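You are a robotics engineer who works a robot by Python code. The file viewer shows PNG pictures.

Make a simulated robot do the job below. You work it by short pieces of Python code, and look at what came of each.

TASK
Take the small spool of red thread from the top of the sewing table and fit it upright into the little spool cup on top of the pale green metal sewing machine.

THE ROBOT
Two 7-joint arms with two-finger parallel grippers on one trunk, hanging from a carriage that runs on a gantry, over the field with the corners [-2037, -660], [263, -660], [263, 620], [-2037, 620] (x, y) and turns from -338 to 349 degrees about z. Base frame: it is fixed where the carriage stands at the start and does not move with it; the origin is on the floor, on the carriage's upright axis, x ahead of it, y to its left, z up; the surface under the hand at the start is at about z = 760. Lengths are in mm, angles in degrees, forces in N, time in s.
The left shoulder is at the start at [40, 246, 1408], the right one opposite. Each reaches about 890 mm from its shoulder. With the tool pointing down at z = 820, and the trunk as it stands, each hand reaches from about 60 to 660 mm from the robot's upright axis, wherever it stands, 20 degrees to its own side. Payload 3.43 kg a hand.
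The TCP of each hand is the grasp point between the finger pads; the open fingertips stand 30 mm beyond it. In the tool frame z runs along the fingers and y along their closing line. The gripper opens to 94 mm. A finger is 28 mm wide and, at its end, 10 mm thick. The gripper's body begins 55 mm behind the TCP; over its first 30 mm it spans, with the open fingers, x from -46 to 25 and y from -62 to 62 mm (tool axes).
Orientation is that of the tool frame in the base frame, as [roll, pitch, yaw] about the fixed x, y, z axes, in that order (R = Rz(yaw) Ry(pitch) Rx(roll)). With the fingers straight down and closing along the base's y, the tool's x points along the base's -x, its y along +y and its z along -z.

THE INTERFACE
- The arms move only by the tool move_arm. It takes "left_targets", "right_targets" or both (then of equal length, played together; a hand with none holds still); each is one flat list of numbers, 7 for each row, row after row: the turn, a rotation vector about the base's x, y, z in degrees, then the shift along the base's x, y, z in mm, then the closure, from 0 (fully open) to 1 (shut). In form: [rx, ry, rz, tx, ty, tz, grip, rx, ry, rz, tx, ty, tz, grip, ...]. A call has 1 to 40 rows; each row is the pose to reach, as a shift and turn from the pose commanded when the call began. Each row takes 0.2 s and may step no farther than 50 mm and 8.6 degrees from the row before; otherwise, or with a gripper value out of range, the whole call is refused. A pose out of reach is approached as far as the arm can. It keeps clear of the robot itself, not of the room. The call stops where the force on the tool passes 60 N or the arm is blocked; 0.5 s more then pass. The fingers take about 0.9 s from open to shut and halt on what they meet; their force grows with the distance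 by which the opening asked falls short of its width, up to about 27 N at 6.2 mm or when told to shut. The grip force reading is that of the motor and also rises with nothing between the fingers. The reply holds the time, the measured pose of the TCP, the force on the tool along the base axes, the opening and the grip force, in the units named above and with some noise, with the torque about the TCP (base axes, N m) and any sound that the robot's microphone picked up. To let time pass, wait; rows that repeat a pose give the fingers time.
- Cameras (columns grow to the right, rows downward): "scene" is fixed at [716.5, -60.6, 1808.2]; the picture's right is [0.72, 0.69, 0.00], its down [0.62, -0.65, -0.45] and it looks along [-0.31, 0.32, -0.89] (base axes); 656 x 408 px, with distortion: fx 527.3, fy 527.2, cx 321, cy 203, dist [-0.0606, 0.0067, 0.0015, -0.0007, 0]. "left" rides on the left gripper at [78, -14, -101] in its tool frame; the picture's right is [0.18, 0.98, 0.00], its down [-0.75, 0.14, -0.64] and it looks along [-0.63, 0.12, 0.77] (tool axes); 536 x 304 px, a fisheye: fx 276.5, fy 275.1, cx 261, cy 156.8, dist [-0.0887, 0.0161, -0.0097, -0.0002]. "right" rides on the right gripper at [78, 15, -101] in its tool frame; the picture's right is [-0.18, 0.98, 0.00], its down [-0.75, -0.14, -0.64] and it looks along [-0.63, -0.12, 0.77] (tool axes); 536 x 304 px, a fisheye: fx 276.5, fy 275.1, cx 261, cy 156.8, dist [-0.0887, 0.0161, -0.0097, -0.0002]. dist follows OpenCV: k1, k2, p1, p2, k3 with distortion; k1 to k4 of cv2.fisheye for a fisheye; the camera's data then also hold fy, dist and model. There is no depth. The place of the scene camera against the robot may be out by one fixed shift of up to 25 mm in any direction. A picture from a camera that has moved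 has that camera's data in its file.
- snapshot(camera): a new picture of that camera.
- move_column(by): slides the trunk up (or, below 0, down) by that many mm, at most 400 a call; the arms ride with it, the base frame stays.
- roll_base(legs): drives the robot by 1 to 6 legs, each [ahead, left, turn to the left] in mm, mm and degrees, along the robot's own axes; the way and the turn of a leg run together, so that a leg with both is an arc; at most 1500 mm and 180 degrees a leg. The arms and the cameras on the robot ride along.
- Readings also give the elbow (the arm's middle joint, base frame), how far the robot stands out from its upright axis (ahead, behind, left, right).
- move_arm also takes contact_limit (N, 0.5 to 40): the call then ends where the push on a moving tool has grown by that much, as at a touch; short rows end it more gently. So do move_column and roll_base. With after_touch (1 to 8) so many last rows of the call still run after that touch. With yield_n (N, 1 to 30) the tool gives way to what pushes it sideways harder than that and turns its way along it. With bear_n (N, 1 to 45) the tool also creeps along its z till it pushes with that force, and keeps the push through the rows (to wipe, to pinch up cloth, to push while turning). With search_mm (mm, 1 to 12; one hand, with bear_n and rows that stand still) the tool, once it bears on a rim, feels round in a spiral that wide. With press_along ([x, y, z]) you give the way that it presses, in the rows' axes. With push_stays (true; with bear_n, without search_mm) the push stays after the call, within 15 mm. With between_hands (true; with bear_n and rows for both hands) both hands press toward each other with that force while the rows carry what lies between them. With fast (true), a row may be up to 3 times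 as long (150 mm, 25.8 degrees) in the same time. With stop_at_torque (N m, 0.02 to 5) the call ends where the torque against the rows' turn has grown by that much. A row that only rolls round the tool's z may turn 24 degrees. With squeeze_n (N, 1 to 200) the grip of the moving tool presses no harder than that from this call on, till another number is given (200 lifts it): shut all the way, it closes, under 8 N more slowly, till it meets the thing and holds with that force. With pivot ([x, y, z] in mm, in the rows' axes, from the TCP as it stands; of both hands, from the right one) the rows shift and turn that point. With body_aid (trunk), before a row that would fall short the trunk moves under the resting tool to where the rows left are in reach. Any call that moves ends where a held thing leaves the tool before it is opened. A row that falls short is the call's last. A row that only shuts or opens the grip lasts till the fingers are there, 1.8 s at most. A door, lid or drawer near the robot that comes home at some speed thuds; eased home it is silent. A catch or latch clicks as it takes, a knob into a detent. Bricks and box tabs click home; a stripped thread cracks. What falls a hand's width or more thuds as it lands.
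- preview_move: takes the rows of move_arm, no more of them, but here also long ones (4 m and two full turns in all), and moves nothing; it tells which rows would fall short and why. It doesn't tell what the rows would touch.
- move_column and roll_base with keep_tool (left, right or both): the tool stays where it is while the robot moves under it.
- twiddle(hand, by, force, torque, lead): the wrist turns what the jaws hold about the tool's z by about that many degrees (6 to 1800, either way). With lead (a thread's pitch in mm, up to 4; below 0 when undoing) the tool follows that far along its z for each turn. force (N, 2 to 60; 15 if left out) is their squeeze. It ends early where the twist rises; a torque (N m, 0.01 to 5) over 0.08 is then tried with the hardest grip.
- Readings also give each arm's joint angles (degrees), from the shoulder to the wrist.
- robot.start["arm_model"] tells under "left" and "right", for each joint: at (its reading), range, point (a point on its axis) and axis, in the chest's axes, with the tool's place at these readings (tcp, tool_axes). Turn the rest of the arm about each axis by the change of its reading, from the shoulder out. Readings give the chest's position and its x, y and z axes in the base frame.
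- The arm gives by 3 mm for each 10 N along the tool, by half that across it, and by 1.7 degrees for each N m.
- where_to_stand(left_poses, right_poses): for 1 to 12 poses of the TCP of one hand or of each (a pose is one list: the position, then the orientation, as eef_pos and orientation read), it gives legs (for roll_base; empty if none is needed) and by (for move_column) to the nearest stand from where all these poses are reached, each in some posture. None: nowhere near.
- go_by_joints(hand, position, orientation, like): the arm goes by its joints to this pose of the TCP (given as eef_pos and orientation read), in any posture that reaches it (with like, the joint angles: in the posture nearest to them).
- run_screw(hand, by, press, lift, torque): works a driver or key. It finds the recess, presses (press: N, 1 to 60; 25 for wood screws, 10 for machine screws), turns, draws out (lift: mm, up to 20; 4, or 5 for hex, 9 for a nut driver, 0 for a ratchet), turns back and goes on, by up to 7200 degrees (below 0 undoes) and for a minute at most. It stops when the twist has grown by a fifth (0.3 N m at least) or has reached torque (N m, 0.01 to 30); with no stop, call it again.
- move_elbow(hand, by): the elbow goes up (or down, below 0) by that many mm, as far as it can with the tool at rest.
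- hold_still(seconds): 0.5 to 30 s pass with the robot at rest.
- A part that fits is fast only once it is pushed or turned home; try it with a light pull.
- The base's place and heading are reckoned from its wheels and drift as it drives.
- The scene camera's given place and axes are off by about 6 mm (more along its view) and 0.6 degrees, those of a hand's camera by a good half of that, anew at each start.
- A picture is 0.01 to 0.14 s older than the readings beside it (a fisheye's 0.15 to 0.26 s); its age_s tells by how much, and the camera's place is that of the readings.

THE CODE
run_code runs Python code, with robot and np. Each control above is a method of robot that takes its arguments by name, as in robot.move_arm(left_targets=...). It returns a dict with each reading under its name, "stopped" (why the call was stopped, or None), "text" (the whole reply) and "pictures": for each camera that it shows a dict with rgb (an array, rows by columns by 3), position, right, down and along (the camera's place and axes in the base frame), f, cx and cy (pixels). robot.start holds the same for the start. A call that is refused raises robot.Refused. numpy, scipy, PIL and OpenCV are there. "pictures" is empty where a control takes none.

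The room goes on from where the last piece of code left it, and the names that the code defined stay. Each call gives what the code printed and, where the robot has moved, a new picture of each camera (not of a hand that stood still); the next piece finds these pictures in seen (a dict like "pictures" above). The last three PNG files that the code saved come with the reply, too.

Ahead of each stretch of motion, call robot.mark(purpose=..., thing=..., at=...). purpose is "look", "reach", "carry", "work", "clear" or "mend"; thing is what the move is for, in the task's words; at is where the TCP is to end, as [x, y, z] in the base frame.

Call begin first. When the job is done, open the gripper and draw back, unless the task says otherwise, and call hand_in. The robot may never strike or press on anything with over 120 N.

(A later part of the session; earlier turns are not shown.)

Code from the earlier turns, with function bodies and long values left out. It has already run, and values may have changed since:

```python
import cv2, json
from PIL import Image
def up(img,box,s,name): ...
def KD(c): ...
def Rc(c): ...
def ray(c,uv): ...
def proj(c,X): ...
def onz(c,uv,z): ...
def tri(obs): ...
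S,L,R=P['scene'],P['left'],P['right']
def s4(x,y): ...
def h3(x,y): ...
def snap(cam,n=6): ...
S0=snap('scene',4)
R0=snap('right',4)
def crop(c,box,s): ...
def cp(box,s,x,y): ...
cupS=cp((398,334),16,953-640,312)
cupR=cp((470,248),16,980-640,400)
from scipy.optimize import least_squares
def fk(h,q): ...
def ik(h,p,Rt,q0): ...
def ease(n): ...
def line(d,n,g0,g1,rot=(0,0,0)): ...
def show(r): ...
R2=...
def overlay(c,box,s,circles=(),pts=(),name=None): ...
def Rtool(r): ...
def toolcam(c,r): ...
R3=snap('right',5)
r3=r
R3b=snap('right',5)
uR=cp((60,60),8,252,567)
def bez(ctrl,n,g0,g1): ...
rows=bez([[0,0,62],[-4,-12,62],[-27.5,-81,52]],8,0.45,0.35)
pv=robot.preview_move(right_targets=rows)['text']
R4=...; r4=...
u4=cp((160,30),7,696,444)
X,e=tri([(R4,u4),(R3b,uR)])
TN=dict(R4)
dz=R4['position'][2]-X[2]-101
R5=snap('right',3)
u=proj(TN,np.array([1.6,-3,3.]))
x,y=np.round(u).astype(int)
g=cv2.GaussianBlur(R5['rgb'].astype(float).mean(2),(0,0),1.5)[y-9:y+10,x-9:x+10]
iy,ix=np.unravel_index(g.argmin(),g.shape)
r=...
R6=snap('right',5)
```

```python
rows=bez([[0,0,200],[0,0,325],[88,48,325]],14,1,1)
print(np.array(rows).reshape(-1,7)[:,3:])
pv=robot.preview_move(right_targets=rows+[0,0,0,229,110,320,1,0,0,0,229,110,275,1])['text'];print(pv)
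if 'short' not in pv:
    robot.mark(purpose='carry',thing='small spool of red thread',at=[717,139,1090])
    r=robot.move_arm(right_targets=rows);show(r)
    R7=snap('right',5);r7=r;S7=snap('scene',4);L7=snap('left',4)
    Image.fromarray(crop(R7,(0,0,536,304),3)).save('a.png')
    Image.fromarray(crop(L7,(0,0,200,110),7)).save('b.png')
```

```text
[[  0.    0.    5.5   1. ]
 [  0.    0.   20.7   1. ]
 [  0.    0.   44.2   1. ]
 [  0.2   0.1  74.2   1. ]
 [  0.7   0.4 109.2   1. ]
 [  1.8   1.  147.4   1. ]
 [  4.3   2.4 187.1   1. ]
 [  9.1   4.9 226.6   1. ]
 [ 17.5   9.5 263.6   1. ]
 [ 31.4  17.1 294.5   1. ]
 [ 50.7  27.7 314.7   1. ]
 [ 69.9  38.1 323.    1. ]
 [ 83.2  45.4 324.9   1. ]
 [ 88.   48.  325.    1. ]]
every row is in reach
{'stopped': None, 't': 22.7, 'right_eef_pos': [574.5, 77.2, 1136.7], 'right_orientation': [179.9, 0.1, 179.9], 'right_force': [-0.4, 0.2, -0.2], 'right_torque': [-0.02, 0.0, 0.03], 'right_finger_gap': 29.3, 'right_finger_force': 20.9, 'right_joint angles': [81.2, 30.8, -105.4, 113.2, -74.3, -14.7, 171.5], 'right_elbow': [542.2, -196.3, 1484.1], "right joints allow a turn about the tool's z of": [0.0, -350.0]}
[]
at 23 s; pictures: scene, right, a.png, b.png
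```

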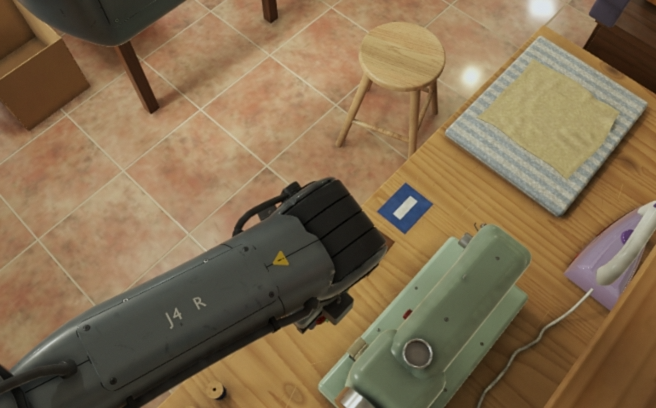

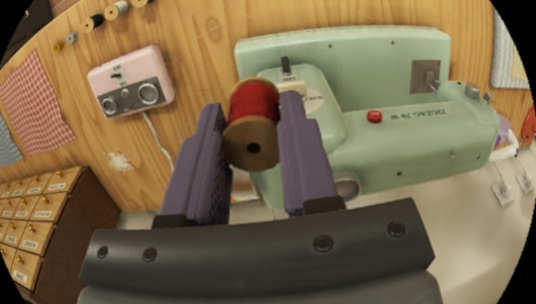

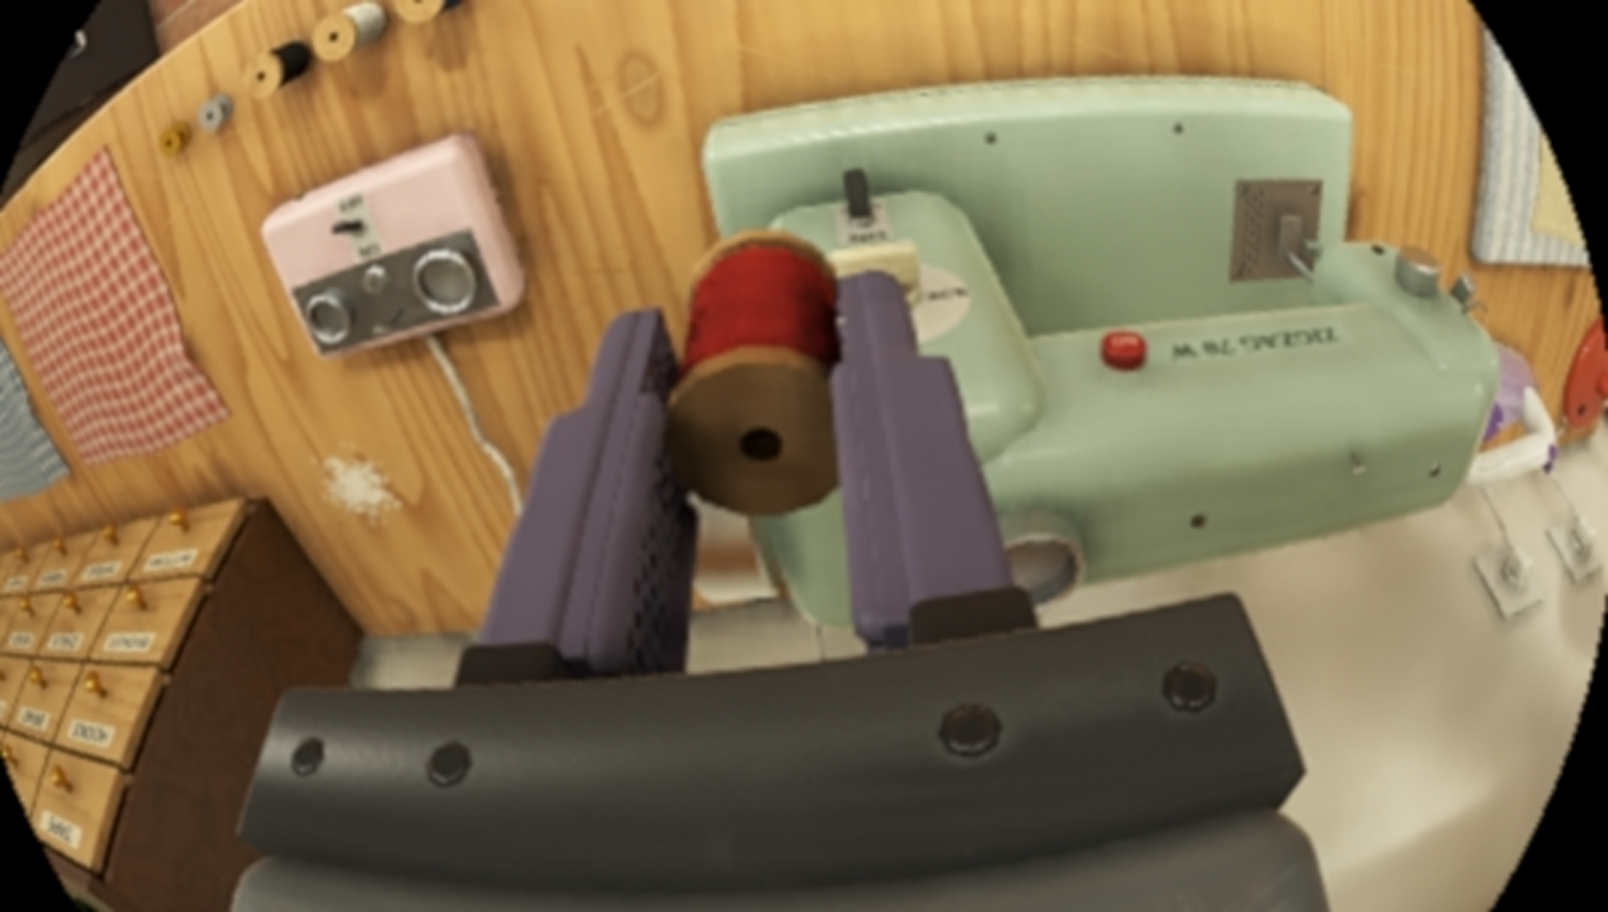

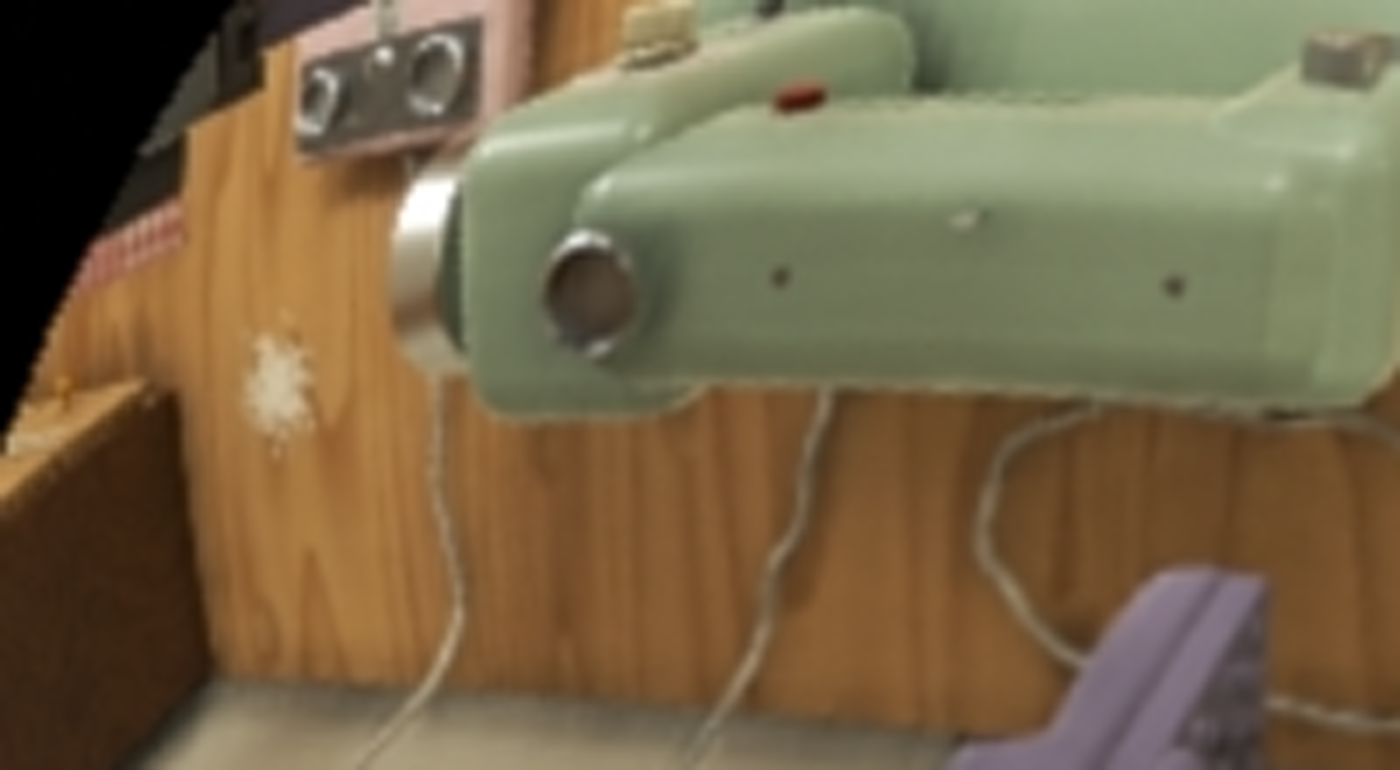

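```python
print('screw1',tri([(R7,h3(1198,521)),(S,s4(745,477)),(L,h3(546,509)),(L7,cp((0,0),7,781,277))]))
print('screw2',tri([(R7,h3(1434,470)),(S,s4(949,233)),(L,h3(754,540)),(L7,cp((0,0),7,1174,287))]))
print('screw1 RR',tri([(R7,h3(1198,521)),(R0,h3(1563,732))]))
print('cup',tri([(S0,cupS),(R0,cupR),(L7,cp((0,0),7,588,294))]))
C=np.array([716.5,137,1052.5])
overlay(R7,(310,155,380,215),14,[(C,21,(0,0,255)),(C,18,(255,0,0)),(C-[0,0,15],21,(0,255,0))],name='a.png')
for z in (1,3): print('held top',onz(TN,h3(760,443),z))
overlay(dict(TN,rgb=R7['rgb']),(205,60,305,185),8,[((0.5,-3,2),15.6,(0,0,255)),((0.5,-3,50),15.6,(0,255,0))],name='b.png')
print(robot.preview_move(right_targets=line([141,62,-12],8,1,1)+[0,0,0,141,62,-50,1])['text'])
```

```text
screw1 (array([ 716.7,  209.9, 1035.5]), [array([-0.2, -1.9]), array([ 0.7, -1. ]), array([-0.5, -0.3]), array([-0.6,  1.1])])
screw2 (array([ 715.5,  341.4, 1037.7]), [array([-0.7, -0.6]), array([ 0.6, -1.4]), array([-0.4, -0.3]), array([-0.4,  0.7])])
screw1 RR (array([ 713.1,  206.4, 1042.4]), [array([-0.2,  0.5]), array([ 0.2, -0.5])])
cup (array([ 715.7,  139. , 1049.5]), [array([ 0.5, -2.2]), array([-0.6, -2.5]), array([-1.4,  1.2])])
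held top [ 0.6 -3.5  1. ]
held top [-0.9 -3.8  3. ]
every row is in reach
at 23 s; pictures: scene, a.png, b.png
```

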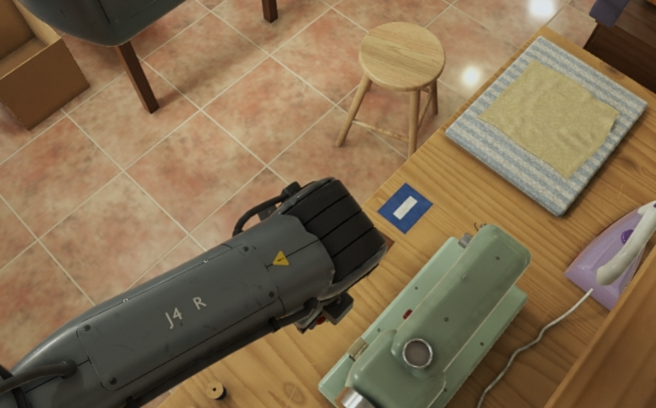

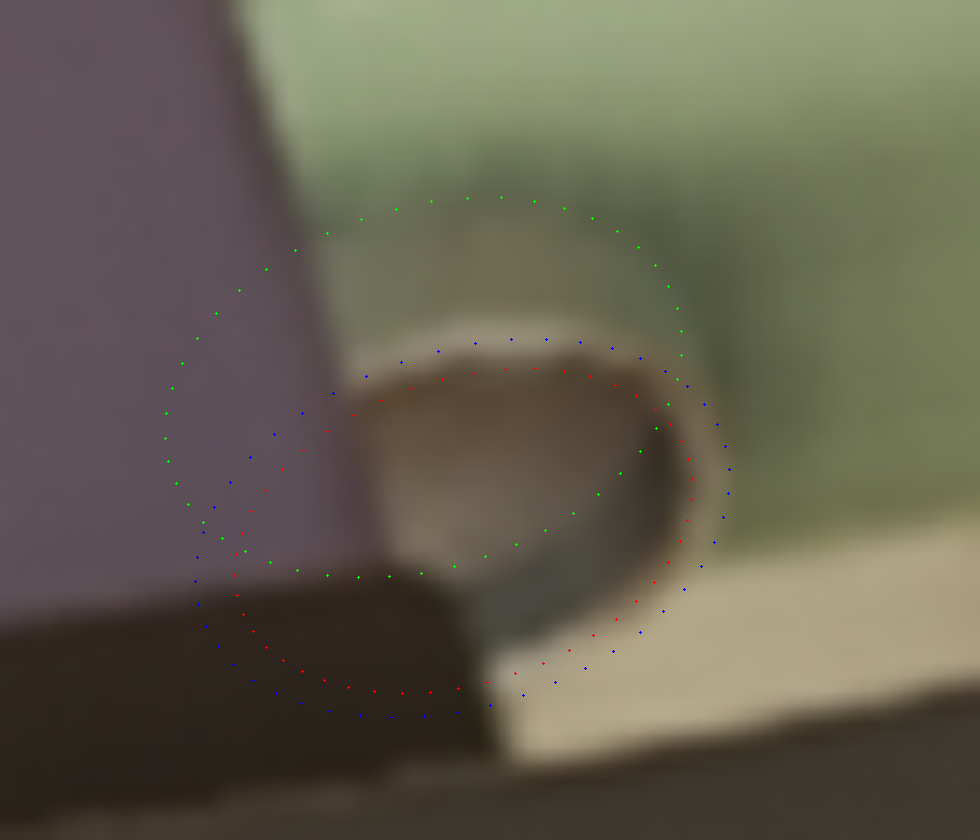

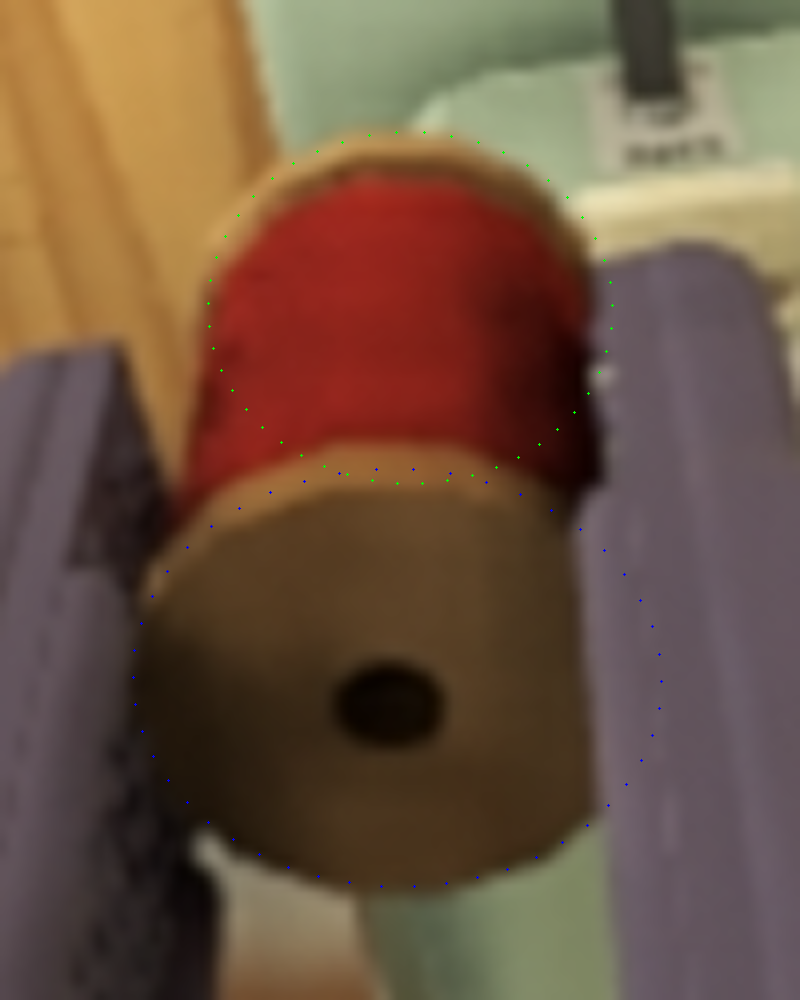

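```python
rows=line([138.5,63,-3],8,1,1)
pv=robot.preview_move(right_targets=rows)['text'];print(pv)
if 'short' not in pv:
    robot.mark(purpose='carry',thing='small spool of red thread',at=[713.5,140,1090])
    r=robot.move_arm(right_targets=rows);show(r)
    R8=snap('right',6);r8=r;S8=snap('scene',4);L8=snap('left',6)
    Image.fromarray(crop(R8,(205,40,305,140),10)).save('a.png')
    Image.fromarray(crop(L8,(20,0,130,90),10)).save('b.png')
    Image.fromarray(crop(R8,(0,0,536,304),3)).save('c.png')
```

```text
every row is in reach
{'stopped': None, 't': 24.7, 'right_eef_pos': [714.7, 139.6, 1132.1], 'right_orientation': [179.9, 0.0, 179.9], 'right_force': [-0.2, 0.0, 0.0], 'right_torque': [-0.02, 0.02, 0.02], 'right_finger_gap': 29.3, 'right_finger_force': 20.6, 'right_joint angles': [82.4, 13.0, -104.3, 76.0, -72.5, -3.3, 153.6], 'right_elbow': [575.2, -92.8, 1485.8], "right joints allow a turn about the tool's z of": [20.0, -350.0]}
[]
at 25 s; pictures: scene, right, a.png, b.png, c.png
```

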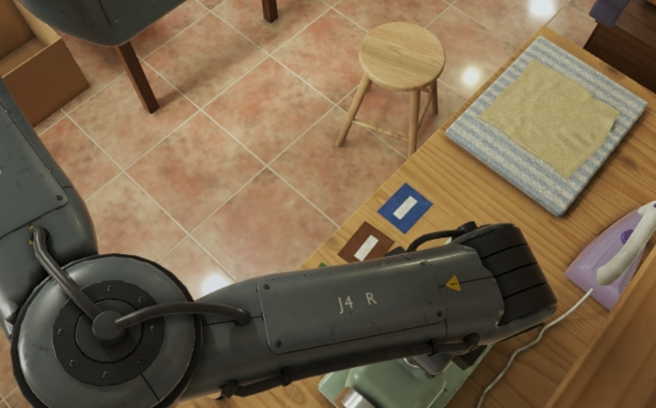

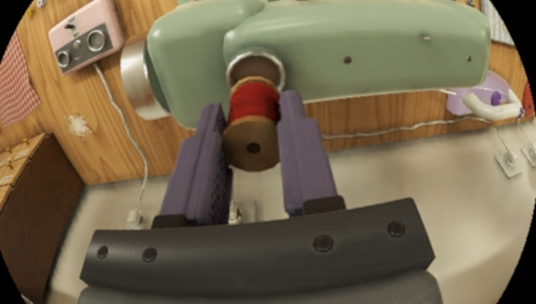

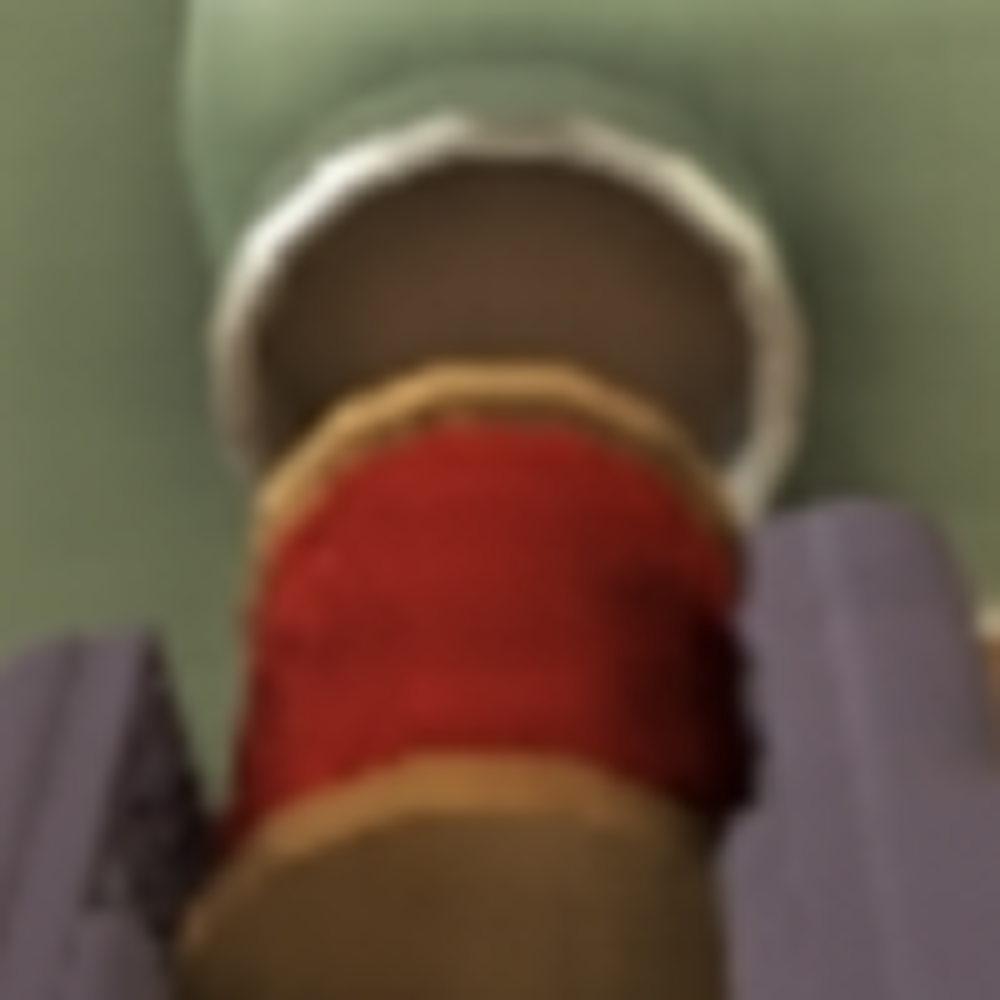

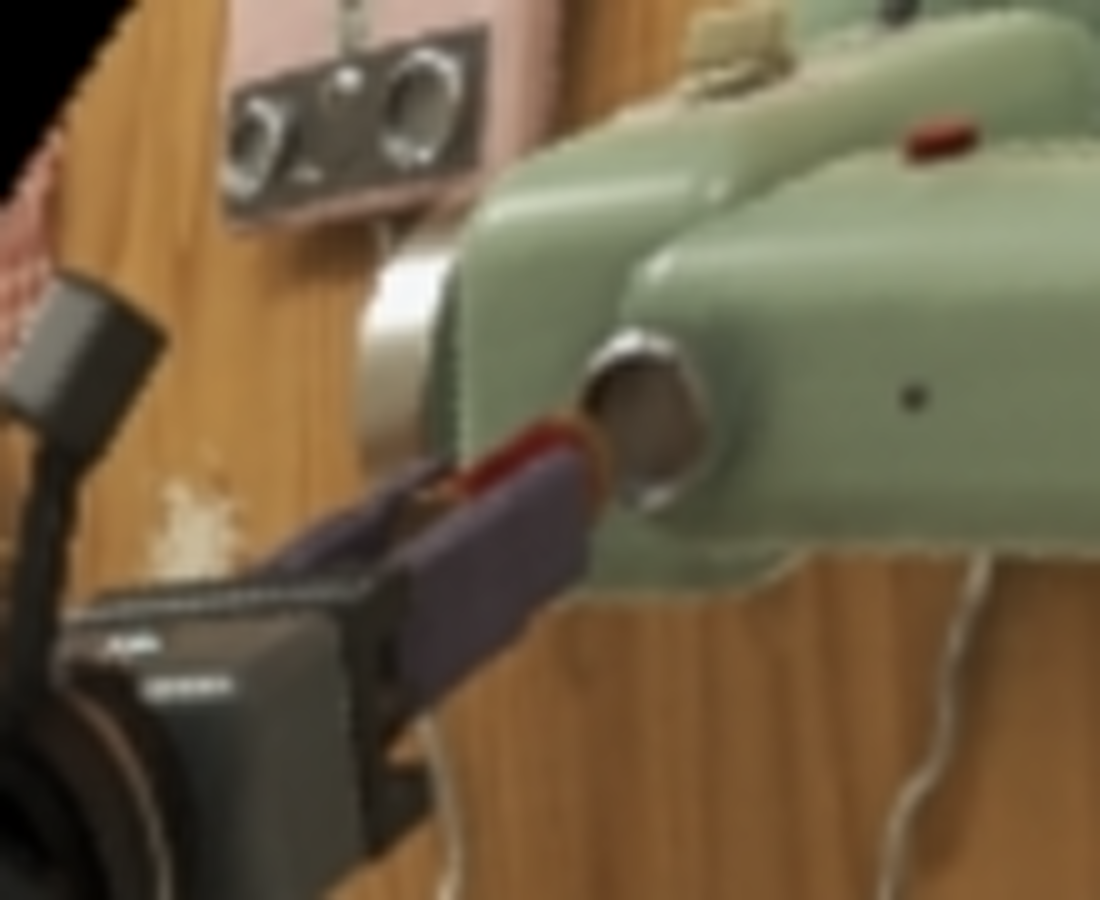

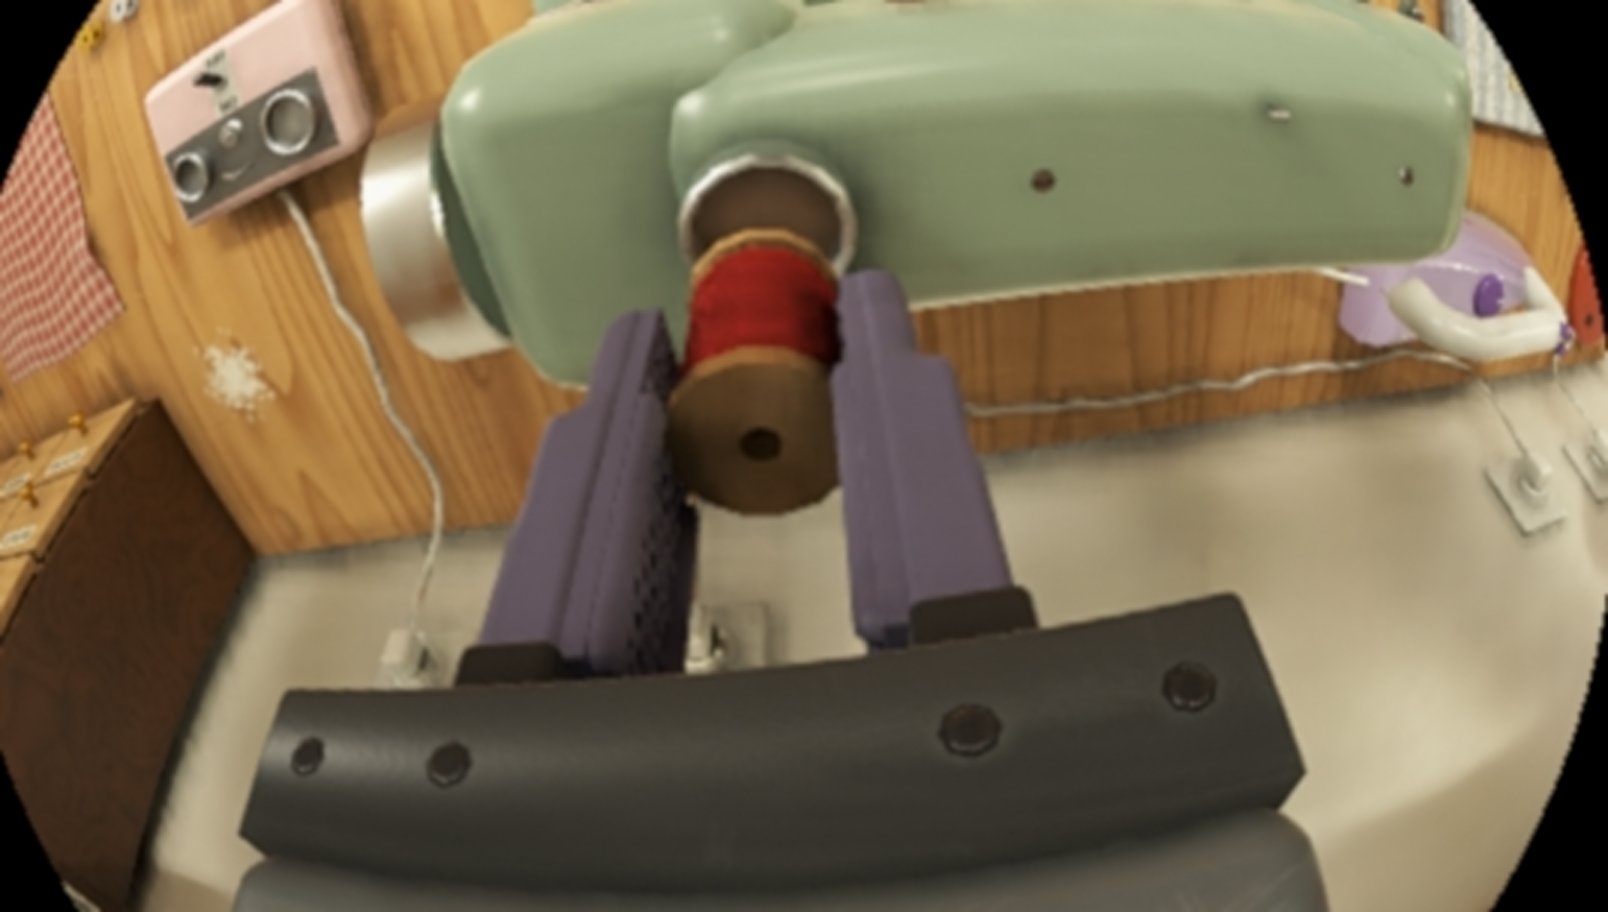

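```python
print('screw1',tri([(R7,h3(1198,521)),(R8,h3(1043,180))]))
in8=[cp((205,40),10,*u) for u in [(262,440),(252,350),(285,270),(360,198),(460,160),(560,160),(650,192),(735,265),(755,350),(748,440)]]
in7=[cp((310,155),14,*u) for u in [(370,395),(440,367),(520,353),(600,362),(660,400),(690,470),(680,540),(620,600),(530,645)]]
def fitc(sets,x0,fix=None):
    def f(p):
        z=p[2] if fix is None else fix
        return np.concatenate([np.linalg.norm(onz(c,np.array(us),z)[:,:2]-p[:2],axis=1)-p[3] for c,us in sets])
    q=least_squares(f,x0);return q.x,q.fun
x,e=fitc([(R8,in8),(R7,in7)],[714,137,1053,18]);print('cup',x,e)
ft=[cp((205,40),10,*u) for u in [(245,590),(255,500),(330,412),(430,362),(565,361),(660,410),(735,505)]]
tz=R8['position'][2]-101
for dz in (48,50,52):
    print('foot',dz,fitc([(R8,ft)],[714,137,0,15.6],tz-dz))
for dz in (0,2,4): print('top',dz,onz(R8,h3(760,443),tz-dz))
print(tz)
for z in (1050,1053,1056): print(z,fitc([(R8,in8)],[714,137,0,18],z)[0])
# left camera: offsets along x
cL=onz(L8,cp((20,0),10,643,420),1053);print('L cup',cL)
overlay(L8,(55,25,105,70),20,[(cL,19.5,(0,0,255)),(cL+[0,0,30],15.6,(0,255,0)),(cL+[0,0,78],15.6,(0,255,255))],name='a.png')
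```

```text
screw1 (array([ 713.7,  207.3, 1041.2]), [array([-0.1,  0. ]), array([ 0.1, -0. ])])
cup [ 713.5  136.5 1053.6   17.8] [ 0.5  0.5  0.1 -0.2 -0.3 -0.3 -0.1  0.5 -0.2 -0.1 -0.5 -0.2  0.1  0.3
  0.1  0.1  0.8  0.  -1. ]
foot 48 (array([713.6, 136.1,  -0. ,  15.3]), array([-0. ,  0.2, -0.2,  0. ,  0.2, -0.1,  0. ]))
foot 50 (array([714.6, 135.9,  -1.3,  15.5]), array([-0. ,  0.2, -0.2,  0. ,  0.2, -0.1,  0. ]))
foot 52 (array([715.6, 135.7,  -0.1,  15.7]), array([-0.1,  0.2, -0.2,  0. ,  0.2, -0.1,  0. ]))
top 0 [ 714.6  136.3 1133.1]
top 2 [ 716.1  135.9 1131.1]
top 4 [ 717.6  135.6 1129.1]
1133.1000000000001
1050 [715.4 135.9   0.   18.3]
1053 [714.2 136.2   0.   18. ]
1056 [712.9 136.5   0.   17.7]
L cup [ 712.   146.7 1053. ]
at 25 s; pictures: a.png
```

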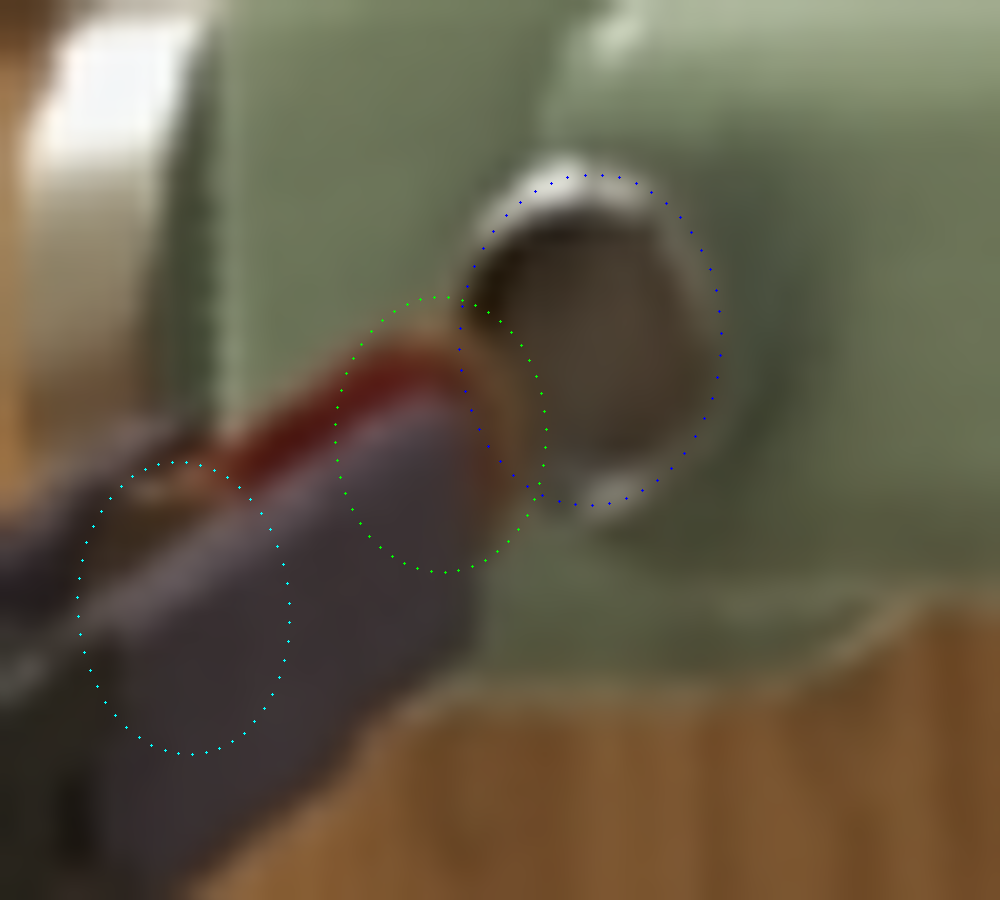

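```python
zs=[4,9,14,19,23,26,28.5,31,33,35,37,38.5,40,41.5,43,44.5,46,47.5]
rows=[]
for z in zs:
    s=min(1,z/19);rows+=[0,0,0,-1.2*s,0.6*s,-z,1]
robot.mark(purpose='carry',thing='small spool of red thread',at=[713,140,1090])
r=robot.move_arm(right_targets=rows,contact_limit=4);show(r)
R9=snap('right',6);r9=r;L9=snap('left',6)
print(R9['position']-R8['position'])
Image.fromarray(crop(R9,(195,50,315,180),8)).save('a.png')
Image.fromarray(crop(L9,(20,0,130,90),10)).save('b.png')
```

```text
{'stopped': "stopped in row 13 (right hand): the force on the tool changed by as much as was asked; the commanded pose now lies on the row's line, as far along as the tool got", 't': 27.9, 'right_eef_pos': [711.7, 140.5, 1095.6], 'right_orientation': [179.9, 0.1, 179.9], 'right_force': [0.0, -0.8, -0.5], 'right_torque': [0.01, 0.01, 0.0], 'right_finger_gap': 29.3, 'right_finger_force': 20.8, 'right_joint angles': [78.8, 11.7, -105.7, 72.3, -69.4, -5.1, 151.4], 'right_elbow': [571.6, -84.0, 1463.3], "right joints allow a turn about the tool's z of": [30.0, -350.0]}
["stopped in row 13 (right hand): the force on the tool changed by as much as was asked; the commanded pose now lies on the row's line, as far along as the tool got"]
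[ -3.1   0.8 -37. ]
at 28 s; pictures: scene, right, a.png, b.png
```

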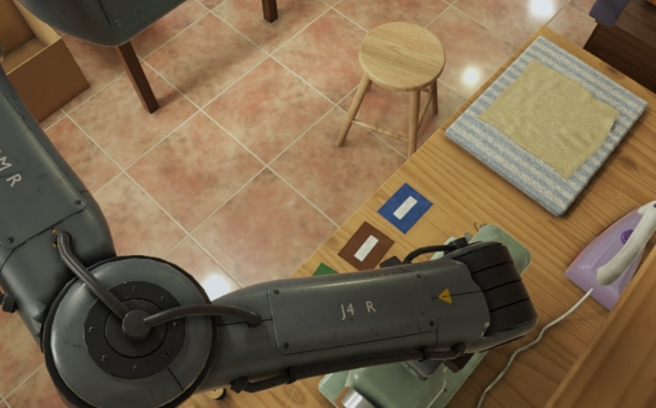

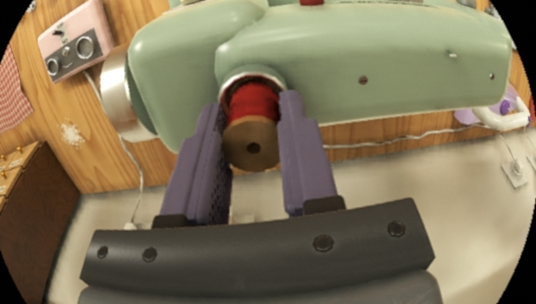

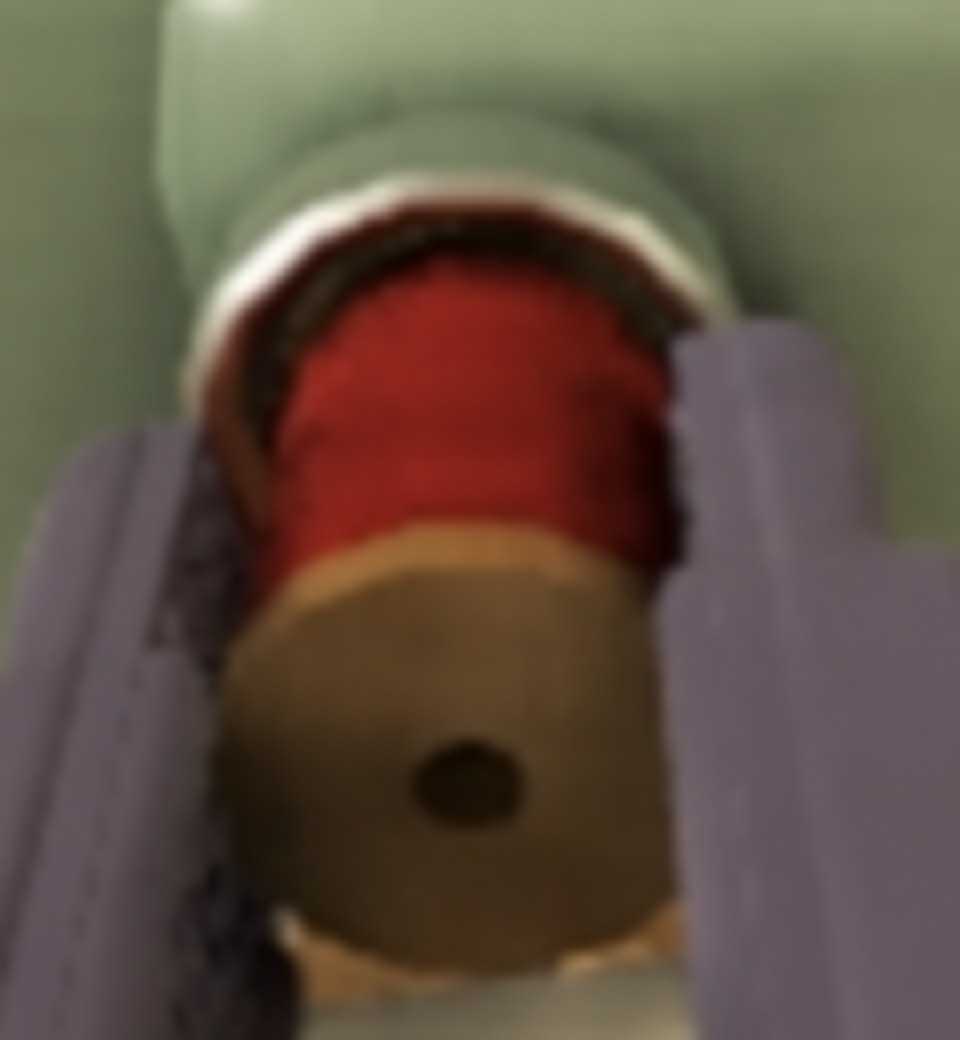

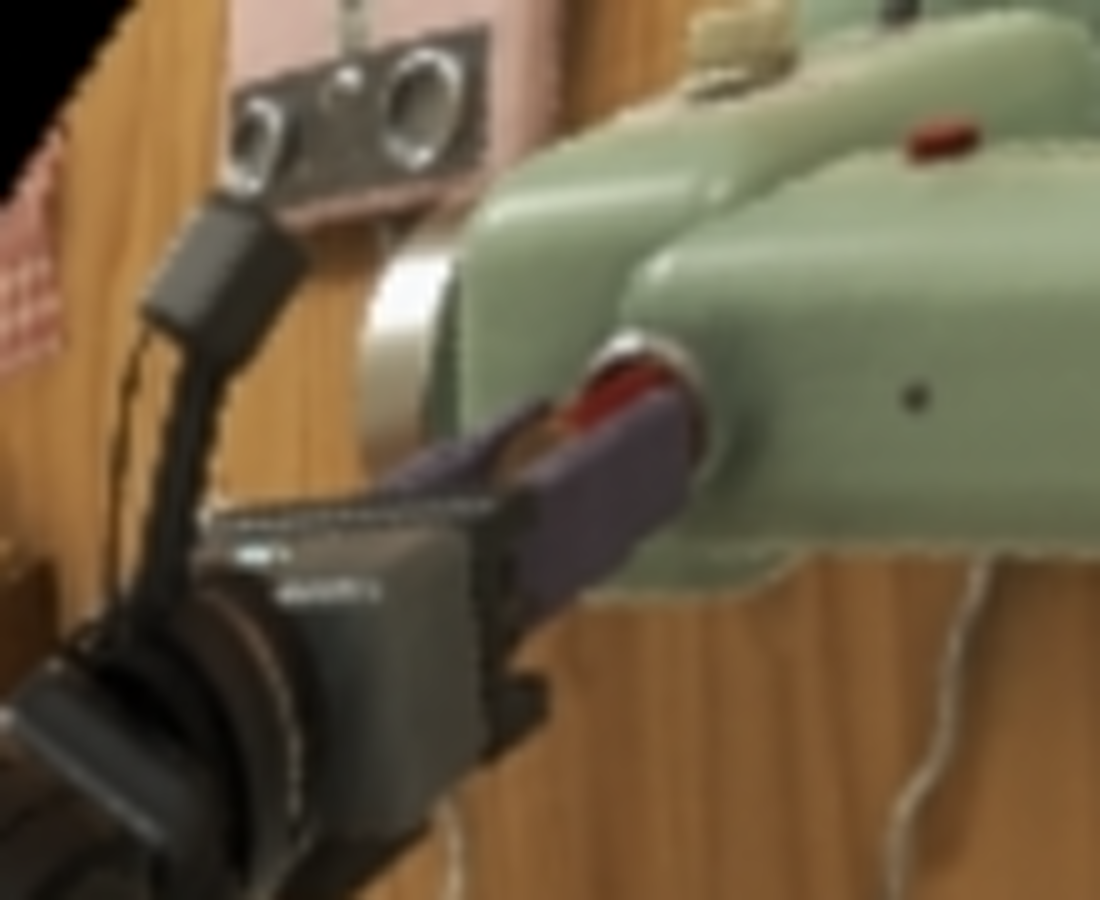

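```python
robot.mark(purpose='work',thing='small spool of red thread',at=[712,140.5,1094])
r=robot.move_arm(right_targets=[0,0,0,0,0,0,1]*3,bear_n=5);show(r)
R10=snap('right',6);print(R10['position']-R8['position'])
Image.fromarray(crop(R10,(195,50,315,180),8)).save('a.png')
C=np.array([713.5,136.5,1053.6])
overlay(R7,(310,155,380,215),14,[(C,17.8,(255,0,0)),(C-[0,0,9],17.8,(0,255,0))],name='b.png');
```

```text
{'stopped': None, 't': 28.6, 'right_eef_pos': [711.8, 140.5, 1095.6], 'right_orientation': [179.9, 0.0, 179.9], 'right_force': [-1.9, -0.9, 5.4], 'right_mean force': [-1.6, -0.55, 4.2], 'right_torque': [-0.04, 0.05, -0.01], 'right_finger_gap': 29.3, 'right_finger_force': 20.3, 'right_joint angles': [78.7, 11.6, -105.6, 72.2, -69.5, -5.0, 151.3], 'right_elbow': [571.6, -84.0, 1463.3], "right joints allow a turn about the tool's z of": [30.0, -350.0]}
[]
[ -2.9   0.8 -37. ]
at 29 s; pictures: scene, a.png, b.png
```

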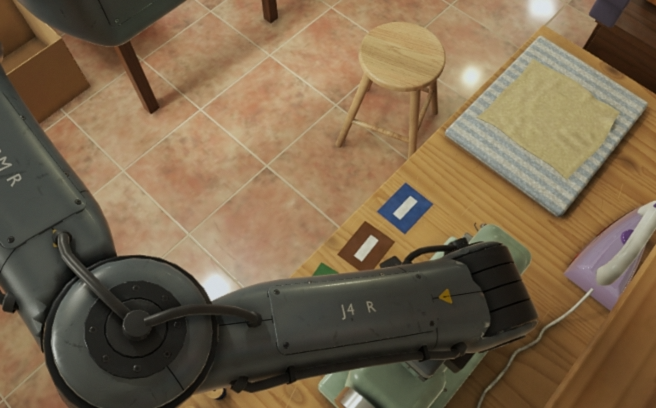

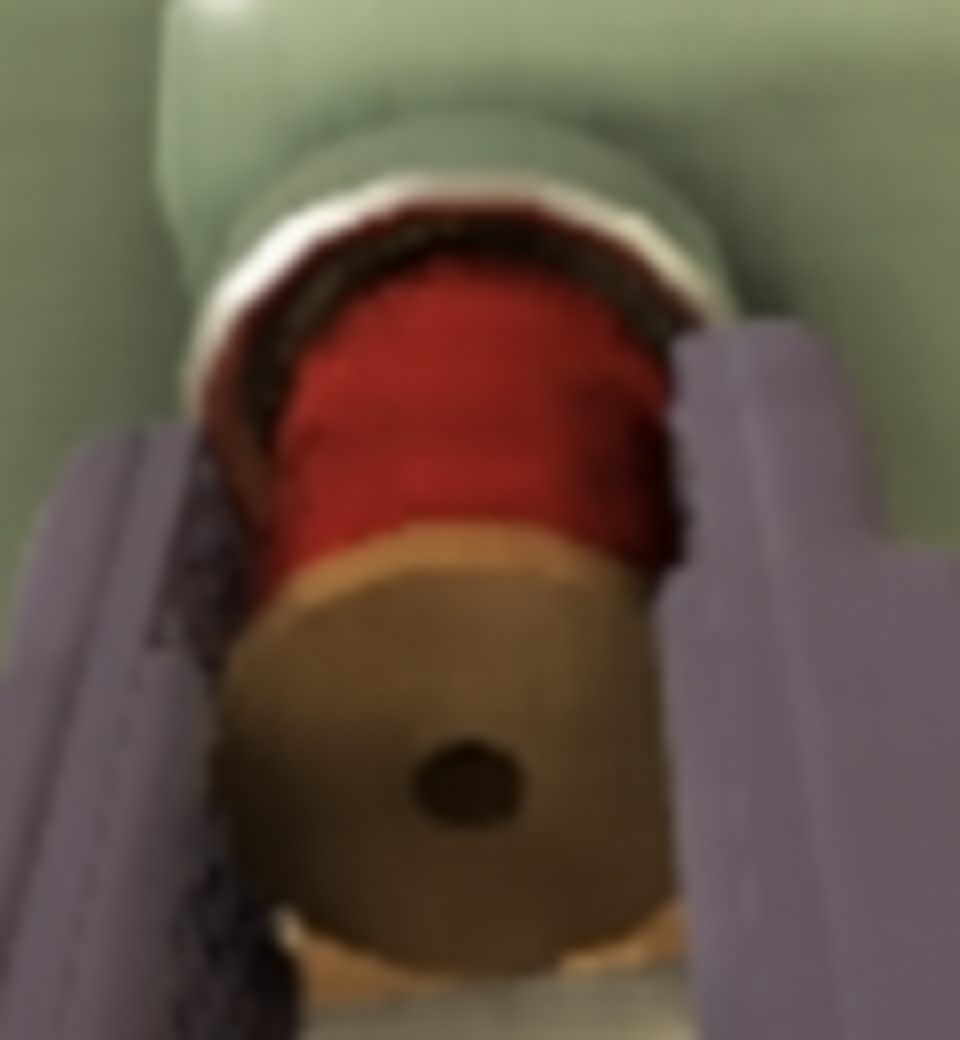

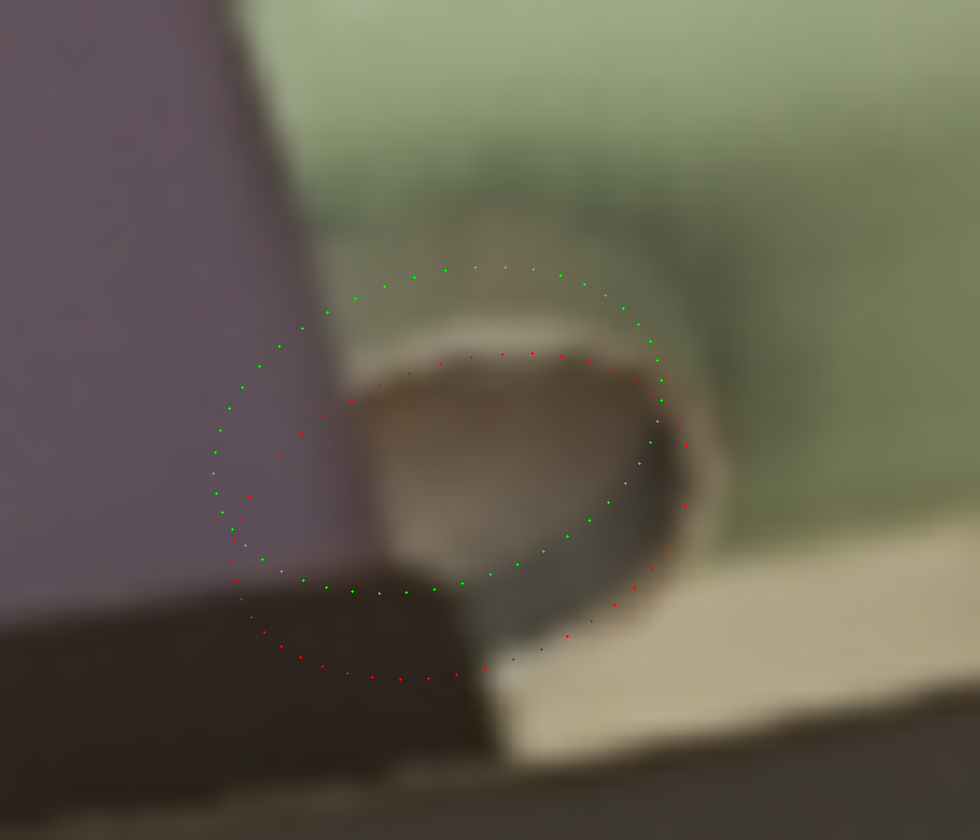

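```python
rows=[0,0,0,0,0,0,0.4]+bez([[0,0,68],[-5,0,72],[-112,-20,68]],9,0.4,0.0)
print(np.array(rows).reshape(-1,7)[:,3:])
pv=robot.preview_move(right_targets=rows)['text'];print(pv)
if 'short' not in pv:
    robot.mark(purpose='clear',thing='small spool of red thread',at=[600,120,1163])
    r=robot.move_arm(right_targets=rows);show(r)
    R11=snap('right',5);S11=snap('scene',4);L11=snap('left',5)
    Image.fromarray(crop(R11,(0,0,536,304),3)).save('a.png')
    Image.fromarray(np.hstack([crop(L11,(45,10,125,90),9),crop(S11,(378,310,458,390),9)])).save('b.png')
```

```text
[[   0.     0.     0.     0.4]
 [  -0.    -0.     5.7    0.4]
 [  -0.3   -0.    20.8    0.3]
 [  -3.1   -0.4   42.5    0.3]
 [ -18.3   -2.9   62.3    0.2]
 [ -44.4   -7.5   68.3    0.2]
 [ -70.   -12.2   69.1    0.1]
 [ -91.6  -16.2   68.7    0.1]
 [-106.4  -19.    68.2    0. ]
 [-112.   -20.    68.     0. ]]
every row is in reach
{'stopped': None, 't': 31.9, 'right_eef_pos': [601.1, 121.9, 1161.1], 'right_orientation': [-179.9, 0.3, -180.0], 'right_force': [-0.5, 0.3, 0.5], 'right_torque': [0.03, 0.01, -0.01], 'right_finger_gap': 92.9, 'right_finger_force': 0.1, 'right_joint angles': [81.1, 23.6, -99.5, 106.6, -79.8, -11.8, 172.8], 'right_elbow': [561.6, -155.3, 1482.0], "right joints allow a turn about the tool's z of": [0.0, -360.0]}
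[]
at 32 s; pictures: scene, right, a.png, b.png
```

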